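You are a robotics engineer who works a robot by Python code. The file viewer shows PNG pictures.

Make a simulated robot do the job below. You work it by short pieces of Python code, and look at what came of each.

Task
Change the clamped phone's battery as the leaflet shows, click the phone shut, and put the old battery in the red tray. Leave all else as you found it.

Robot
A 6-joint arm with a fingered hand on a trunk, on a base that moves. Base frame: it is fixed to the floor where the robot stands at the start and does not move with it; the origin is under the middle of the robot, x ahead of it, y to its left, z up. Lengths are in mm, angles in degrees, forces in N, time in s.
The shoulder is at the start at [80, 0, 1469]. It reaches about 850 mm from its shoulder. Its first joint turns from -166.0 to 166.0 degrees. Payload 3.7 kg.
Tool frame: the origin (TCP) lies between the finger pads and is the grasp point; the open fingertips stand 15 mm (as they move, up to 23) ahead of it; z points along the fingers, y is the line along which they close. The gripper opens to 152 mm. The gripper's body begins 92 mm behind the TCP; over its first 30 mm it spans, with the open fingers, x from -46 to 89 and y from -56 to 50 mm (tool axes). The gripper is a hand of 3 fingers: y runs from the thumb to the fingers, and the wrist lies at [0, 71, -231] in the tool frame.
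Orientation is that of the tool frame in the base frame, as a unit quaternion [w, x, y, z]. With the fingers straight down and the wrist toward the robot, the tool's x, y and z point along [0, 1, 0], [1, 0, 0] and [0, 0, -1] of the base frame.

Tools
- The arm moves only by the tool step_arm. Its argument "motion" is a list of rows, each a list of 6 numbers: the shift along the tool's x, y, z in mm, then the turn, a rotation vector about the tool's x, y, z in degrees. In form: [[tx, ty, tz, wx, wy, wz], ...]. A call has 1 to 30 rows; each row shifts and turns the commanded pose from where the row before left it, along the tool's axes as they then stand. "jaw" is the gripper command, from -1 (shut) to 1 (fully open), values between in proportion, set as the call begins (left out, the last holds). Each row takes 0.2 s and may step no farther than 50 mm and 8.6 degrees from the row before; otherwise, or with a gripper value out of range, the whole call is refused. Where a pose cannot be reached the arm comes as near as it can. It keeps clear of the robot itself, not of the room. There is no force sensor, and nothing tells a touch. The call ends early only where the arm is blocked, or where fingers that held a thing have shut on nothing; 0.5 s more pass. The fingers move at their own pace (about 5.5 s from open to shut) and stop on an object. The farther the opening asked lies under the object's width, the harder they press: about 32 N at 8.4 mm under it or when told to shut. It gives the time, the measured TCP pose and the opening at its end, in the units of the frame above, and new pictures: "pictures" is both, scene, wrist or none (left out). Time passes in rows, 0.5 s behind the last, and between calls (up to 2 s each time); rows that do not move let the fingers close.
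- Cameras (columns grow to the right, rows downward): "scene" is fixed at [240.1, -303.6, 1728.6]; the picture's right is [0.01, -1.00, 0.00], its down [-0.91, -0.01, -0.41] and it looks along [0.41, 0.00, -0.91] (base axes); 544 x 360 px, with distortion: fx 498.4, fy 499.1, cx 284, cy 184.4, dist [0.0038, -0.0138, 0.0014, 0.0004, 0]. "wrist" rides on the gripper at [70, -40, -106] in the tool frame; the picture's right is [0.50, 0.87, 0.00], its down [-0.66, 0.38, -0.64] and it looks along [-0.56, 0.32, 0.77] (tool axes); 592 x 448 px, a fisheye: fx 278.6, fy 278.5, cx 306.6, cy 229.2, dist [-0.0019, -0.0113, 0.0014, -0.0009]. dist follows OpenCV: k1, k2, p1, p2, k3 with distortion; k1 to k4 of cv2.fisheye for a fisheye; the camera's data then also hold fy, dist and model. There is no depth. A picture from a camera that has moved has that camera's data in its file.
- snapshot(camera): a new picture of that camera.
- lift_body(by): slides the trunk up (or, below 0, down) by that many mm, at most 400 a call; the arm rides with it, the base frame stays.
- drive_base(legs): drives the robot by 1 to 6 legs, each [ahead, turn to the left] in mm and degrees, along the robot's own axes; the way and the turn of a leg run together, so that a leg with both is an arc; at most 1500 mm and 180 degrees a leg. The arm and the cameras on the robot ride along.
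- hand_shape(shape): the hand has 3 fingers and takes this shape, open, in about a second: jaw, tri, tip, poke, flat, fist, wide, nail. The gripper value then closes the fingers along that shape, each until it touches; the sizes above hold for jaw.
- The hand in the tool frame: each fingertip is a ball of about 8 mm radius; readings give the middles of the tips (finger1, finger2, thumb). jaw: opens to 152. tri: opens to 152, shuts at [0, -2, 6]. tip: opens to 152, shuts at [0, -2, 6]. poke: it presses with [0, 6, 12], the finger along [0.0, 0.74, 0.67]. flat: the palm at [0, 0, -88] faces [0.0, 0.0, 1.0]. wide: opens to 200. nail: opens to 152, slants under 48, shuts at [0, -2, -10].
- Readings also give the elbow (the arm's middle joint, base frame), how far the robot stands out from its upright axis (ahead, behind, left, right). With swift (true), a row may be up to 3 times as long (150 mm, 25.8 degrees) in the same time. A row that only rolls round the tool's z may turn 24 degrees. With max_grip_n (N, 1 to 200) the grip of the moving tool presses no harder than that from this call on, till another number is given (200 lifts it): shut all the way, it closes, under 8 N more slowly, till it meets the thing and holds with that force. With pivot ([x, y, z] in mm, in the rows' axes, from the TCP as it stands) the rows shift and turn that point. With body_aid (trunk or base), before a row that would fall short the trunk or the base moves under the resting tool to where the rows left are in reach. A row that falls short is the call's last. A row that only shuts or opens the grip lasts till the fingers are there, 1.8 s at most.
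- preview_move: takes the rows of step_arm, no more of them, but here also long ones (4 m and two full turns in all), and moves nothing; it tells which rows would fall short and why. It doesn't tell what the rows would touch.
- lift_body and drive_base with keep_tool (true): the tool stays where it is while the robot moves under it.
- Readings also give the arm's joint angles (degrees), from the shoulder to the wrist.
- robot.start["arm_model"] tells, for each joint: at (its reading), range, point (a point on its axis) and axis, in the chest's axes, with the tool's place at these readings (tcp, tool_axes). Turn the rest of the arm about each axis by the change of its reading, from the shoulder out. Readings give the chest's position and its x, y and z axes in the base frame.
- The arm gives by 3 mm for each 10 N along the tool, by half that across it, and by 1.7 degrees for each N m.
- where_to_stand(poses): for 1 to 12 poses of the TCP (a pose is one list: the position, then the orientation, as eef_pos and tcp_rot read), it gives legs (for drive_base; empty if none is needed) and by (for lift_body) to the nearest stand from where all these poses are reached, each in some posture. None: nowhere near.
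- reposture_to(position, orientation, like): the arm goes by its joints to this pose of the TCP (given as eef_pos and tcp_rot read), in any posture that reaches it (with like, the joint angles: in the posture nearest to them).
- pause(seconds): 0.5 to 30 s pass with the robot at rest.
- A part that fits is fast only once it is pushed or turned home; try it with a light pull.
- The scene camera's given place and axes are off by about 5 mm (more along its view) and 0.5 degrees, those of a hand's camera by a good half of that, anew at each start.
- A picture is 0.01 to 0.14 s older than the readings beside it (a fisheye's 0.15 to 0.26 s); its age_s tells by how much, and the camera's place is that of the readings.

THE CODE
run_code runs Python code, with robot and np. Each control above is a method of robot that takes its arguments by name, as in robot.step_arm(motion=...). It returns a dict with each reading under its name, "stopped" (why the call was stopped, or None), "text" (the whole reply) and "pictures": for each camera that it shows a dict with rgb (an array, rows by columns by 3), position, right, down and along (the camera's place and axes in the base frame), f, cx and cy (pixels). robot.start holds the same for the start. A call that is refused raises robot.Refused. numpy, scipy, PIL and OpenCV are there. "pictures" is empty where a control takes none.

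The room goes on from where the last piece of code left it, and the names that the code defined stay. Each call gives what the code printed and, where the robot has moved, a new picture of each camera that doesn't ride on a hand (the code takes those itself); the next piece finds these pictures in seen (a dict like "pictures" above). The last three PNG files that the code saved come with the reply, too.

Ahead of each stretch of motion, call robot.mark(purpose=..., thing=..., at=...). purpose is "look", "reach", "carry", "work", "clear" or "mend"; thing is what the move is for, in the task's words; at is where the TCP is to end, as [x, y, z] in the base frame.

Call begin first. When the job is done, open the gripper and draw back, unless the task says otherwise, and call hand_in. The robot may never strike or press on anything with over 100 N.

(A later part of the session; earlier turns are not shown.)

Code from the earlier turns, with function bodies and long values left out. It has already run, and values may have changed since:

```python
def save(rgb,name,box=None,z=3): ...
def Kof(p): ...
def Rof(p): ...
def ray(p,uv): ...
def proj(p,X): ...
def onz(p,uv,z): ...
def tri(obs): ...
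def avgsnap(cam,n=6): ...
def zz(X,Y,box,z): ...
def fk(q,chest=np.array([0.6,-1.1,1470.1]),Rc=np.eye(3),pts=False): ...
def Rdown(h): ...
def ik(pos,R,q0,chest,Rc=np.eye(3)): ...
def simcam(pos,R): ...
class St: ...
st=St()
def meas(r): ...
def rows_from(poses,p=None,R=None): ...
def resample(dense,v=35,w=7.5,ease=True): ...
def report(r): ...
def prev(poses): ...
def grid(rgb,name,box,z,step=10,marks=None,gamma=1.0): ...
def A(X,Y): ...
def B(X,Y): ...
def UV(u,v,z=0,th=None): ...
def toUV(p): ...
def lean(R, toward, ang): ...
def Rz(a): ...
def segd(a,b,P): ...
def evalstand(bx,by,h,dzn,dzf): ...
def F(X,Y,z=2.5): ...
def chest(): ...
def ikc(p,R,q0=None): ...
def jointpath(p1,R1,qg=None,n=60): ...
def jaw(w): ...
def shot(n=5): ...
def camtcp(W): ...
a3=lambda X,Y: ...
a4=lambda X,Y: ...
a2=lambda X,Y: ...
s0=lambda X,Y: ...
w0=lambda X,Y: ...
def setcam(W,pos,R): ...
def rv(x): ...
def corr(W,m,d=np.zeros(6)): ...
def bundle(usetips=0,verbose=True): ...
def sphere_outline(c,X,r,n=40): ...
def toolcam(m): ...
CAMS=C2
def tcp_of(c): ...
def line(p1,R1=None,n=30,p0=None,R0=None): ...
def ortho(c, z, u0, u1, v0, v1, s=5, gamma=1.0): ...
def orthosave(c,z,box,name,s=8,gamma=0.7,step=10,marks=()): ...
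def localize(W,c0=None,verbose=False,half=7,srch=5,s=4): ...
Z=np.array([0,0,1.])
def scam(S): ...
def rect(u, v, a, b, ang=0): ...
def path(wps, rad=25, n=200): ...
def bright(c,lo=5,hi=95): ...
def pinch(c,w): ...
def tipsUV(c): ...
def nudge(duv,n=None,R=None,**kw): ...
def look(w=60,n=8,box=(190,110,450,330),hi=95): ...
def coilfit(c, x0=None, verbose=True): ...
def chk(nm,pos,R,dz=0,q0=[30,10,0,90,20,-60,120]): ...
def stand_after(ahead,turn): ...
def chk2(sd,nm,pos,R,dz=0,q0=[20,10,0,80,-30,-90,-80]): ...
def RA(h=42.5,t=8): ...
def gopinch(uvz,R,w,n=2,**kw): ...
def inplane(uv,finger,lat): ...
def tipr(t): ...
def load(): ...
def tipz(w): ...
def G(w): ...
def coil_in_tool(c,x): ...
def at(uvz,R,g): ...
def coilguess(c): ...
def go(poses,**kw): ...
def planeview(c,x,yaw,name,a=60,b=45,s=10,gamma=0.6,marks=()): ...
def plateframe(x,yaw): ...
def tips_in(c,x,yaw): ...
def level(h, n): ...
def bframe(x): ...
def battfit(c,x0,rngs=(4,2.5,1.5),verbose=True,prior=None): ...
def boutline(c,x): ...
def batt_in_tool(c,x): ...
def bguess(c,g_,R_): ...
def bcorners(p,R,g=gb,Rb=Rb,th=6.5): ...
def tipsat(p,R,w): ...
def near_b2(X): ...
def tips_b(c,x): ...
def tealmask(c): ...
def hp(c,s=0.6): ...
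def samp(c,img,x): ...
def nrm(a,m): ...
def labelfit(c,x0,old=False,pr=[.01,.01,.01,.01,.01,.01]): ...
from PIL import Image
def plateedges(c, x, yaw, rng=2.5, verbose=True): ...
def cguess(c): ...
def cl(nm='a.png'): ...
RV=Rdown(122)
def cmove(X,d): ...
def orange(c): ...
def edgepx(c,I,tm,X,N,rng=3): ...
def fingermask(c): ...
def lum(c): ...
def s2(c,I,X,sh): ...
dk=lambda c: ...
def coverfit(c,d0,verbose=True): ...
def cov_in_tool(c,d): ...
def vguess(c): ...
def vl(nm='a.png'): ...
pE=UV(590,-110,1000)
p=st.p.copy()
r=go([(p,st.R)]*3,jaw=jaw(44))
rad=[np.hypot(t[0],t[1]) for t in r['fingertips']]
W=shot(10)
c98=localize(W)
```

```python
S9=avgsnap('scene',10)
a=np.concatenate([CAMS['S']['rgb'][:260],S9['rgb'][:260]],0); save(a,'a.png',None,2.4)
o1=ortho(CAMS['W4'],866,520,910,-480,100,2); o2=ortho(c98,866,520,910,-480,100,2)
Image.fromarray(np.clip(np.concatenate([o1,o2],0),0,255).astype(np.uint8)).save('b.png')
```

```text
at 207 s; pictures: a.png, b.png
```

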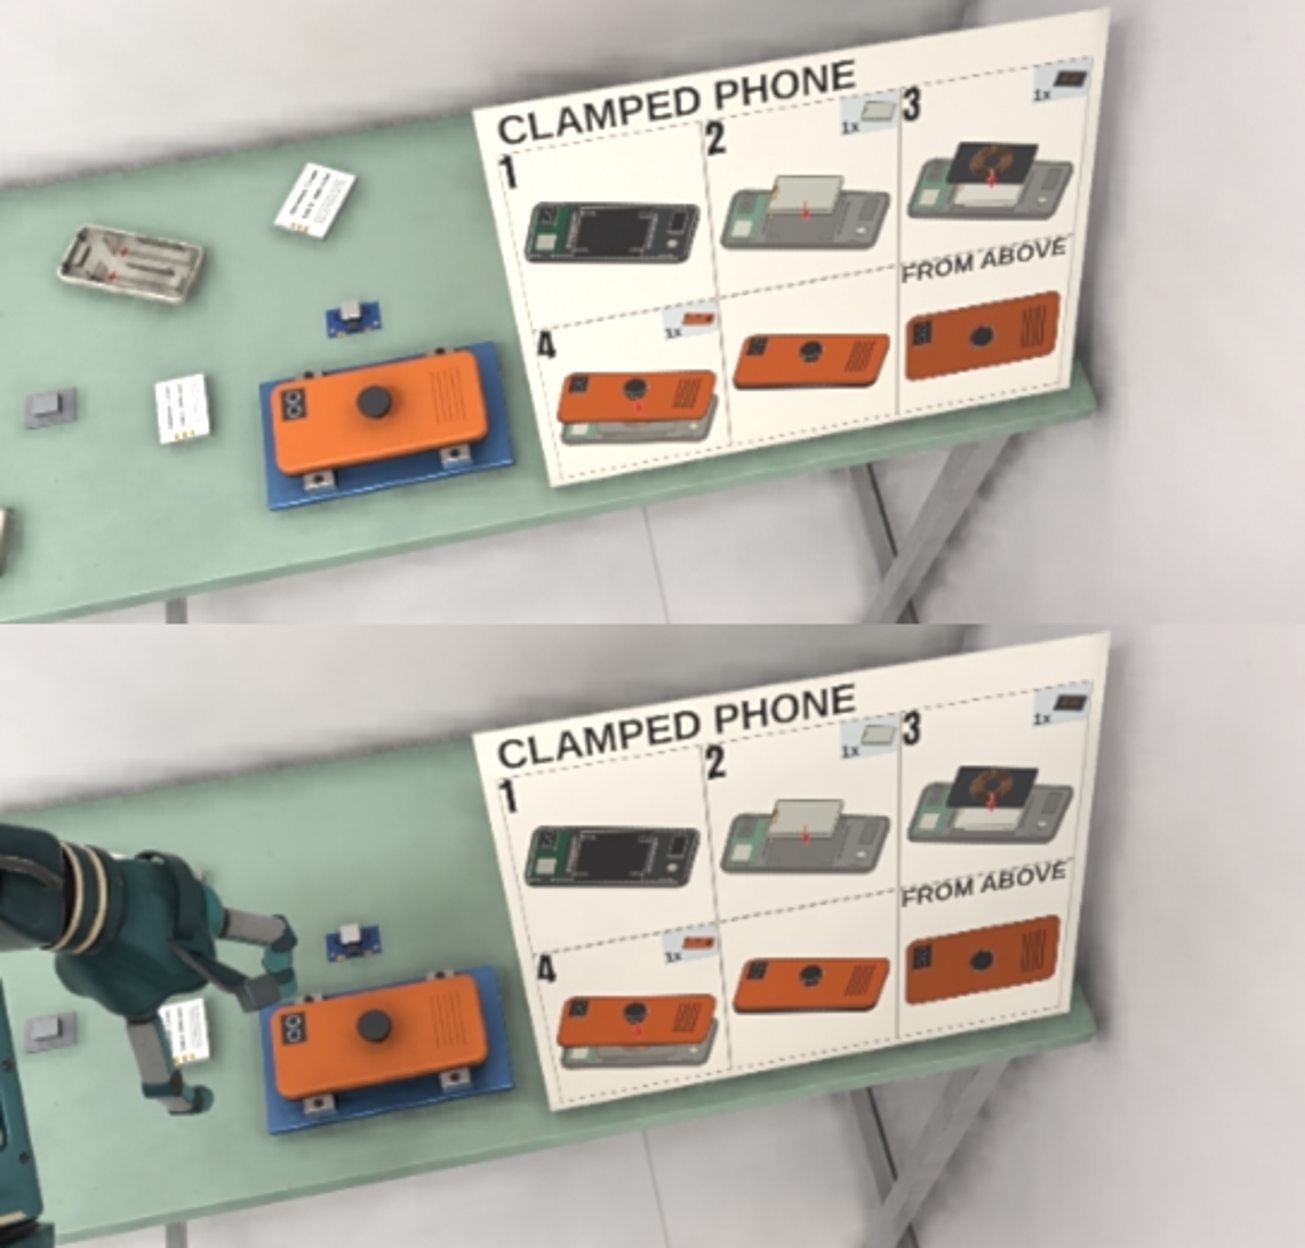

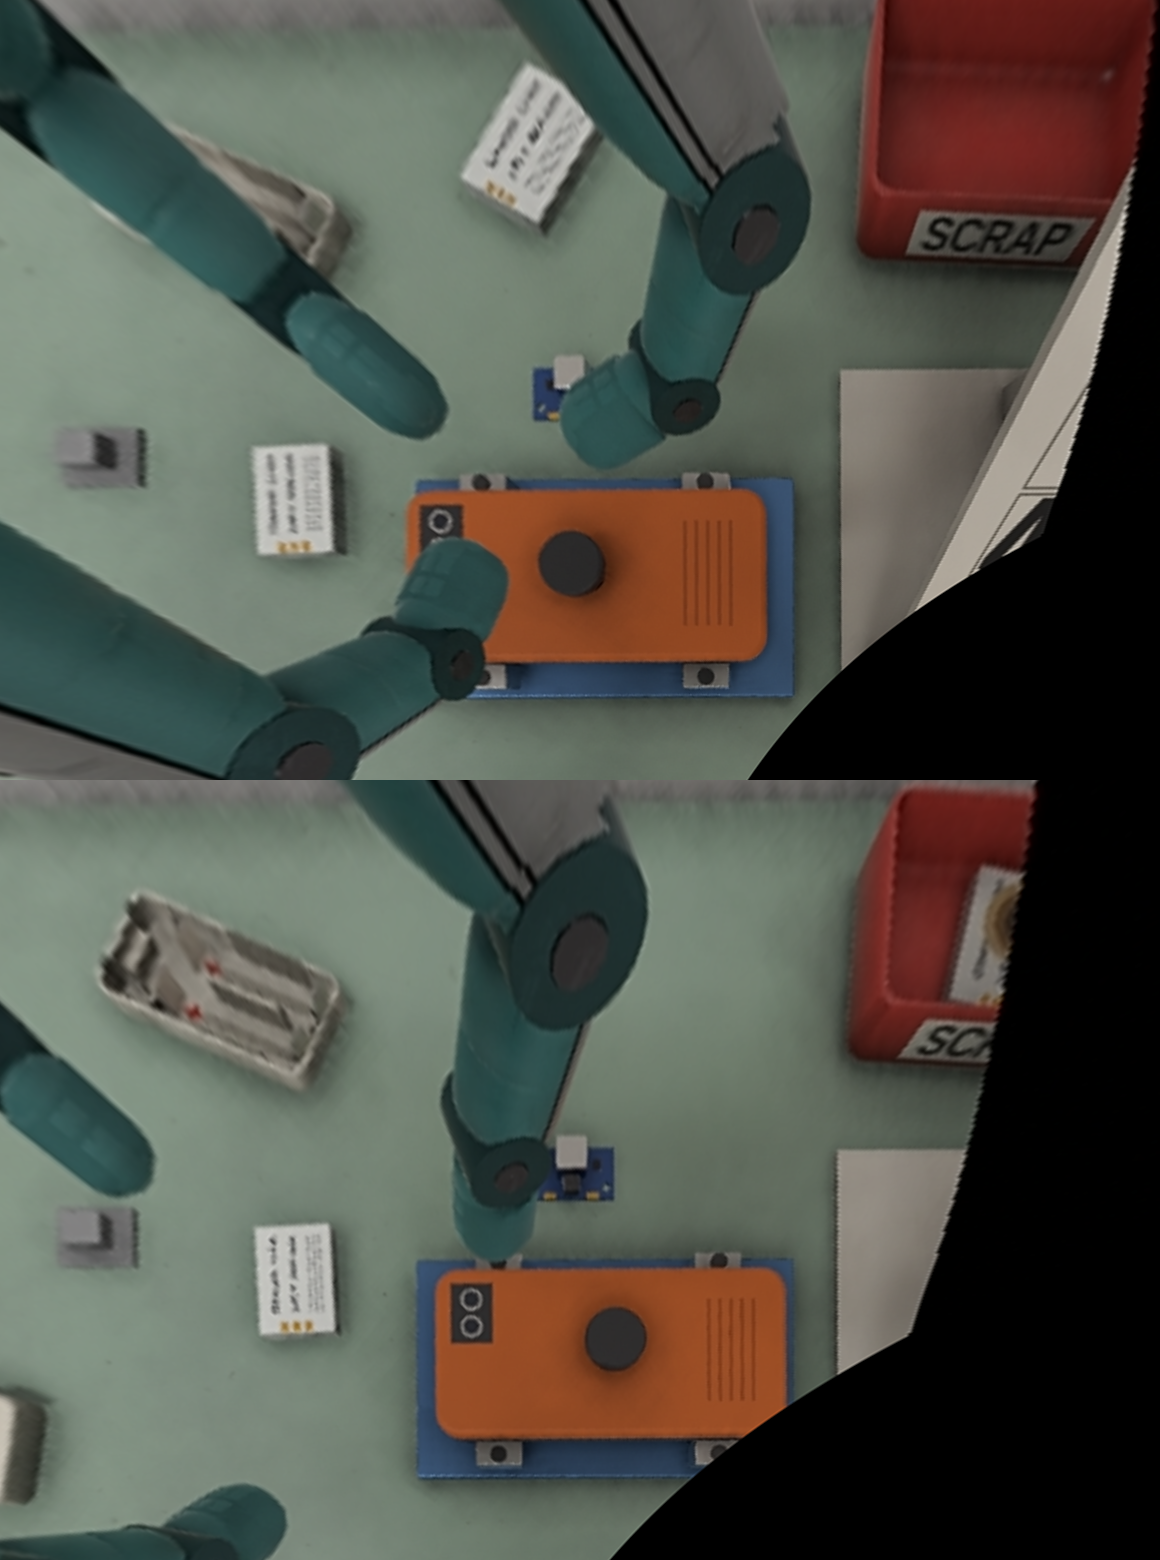

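Request:
hand_in()

```text
Handed in.
```

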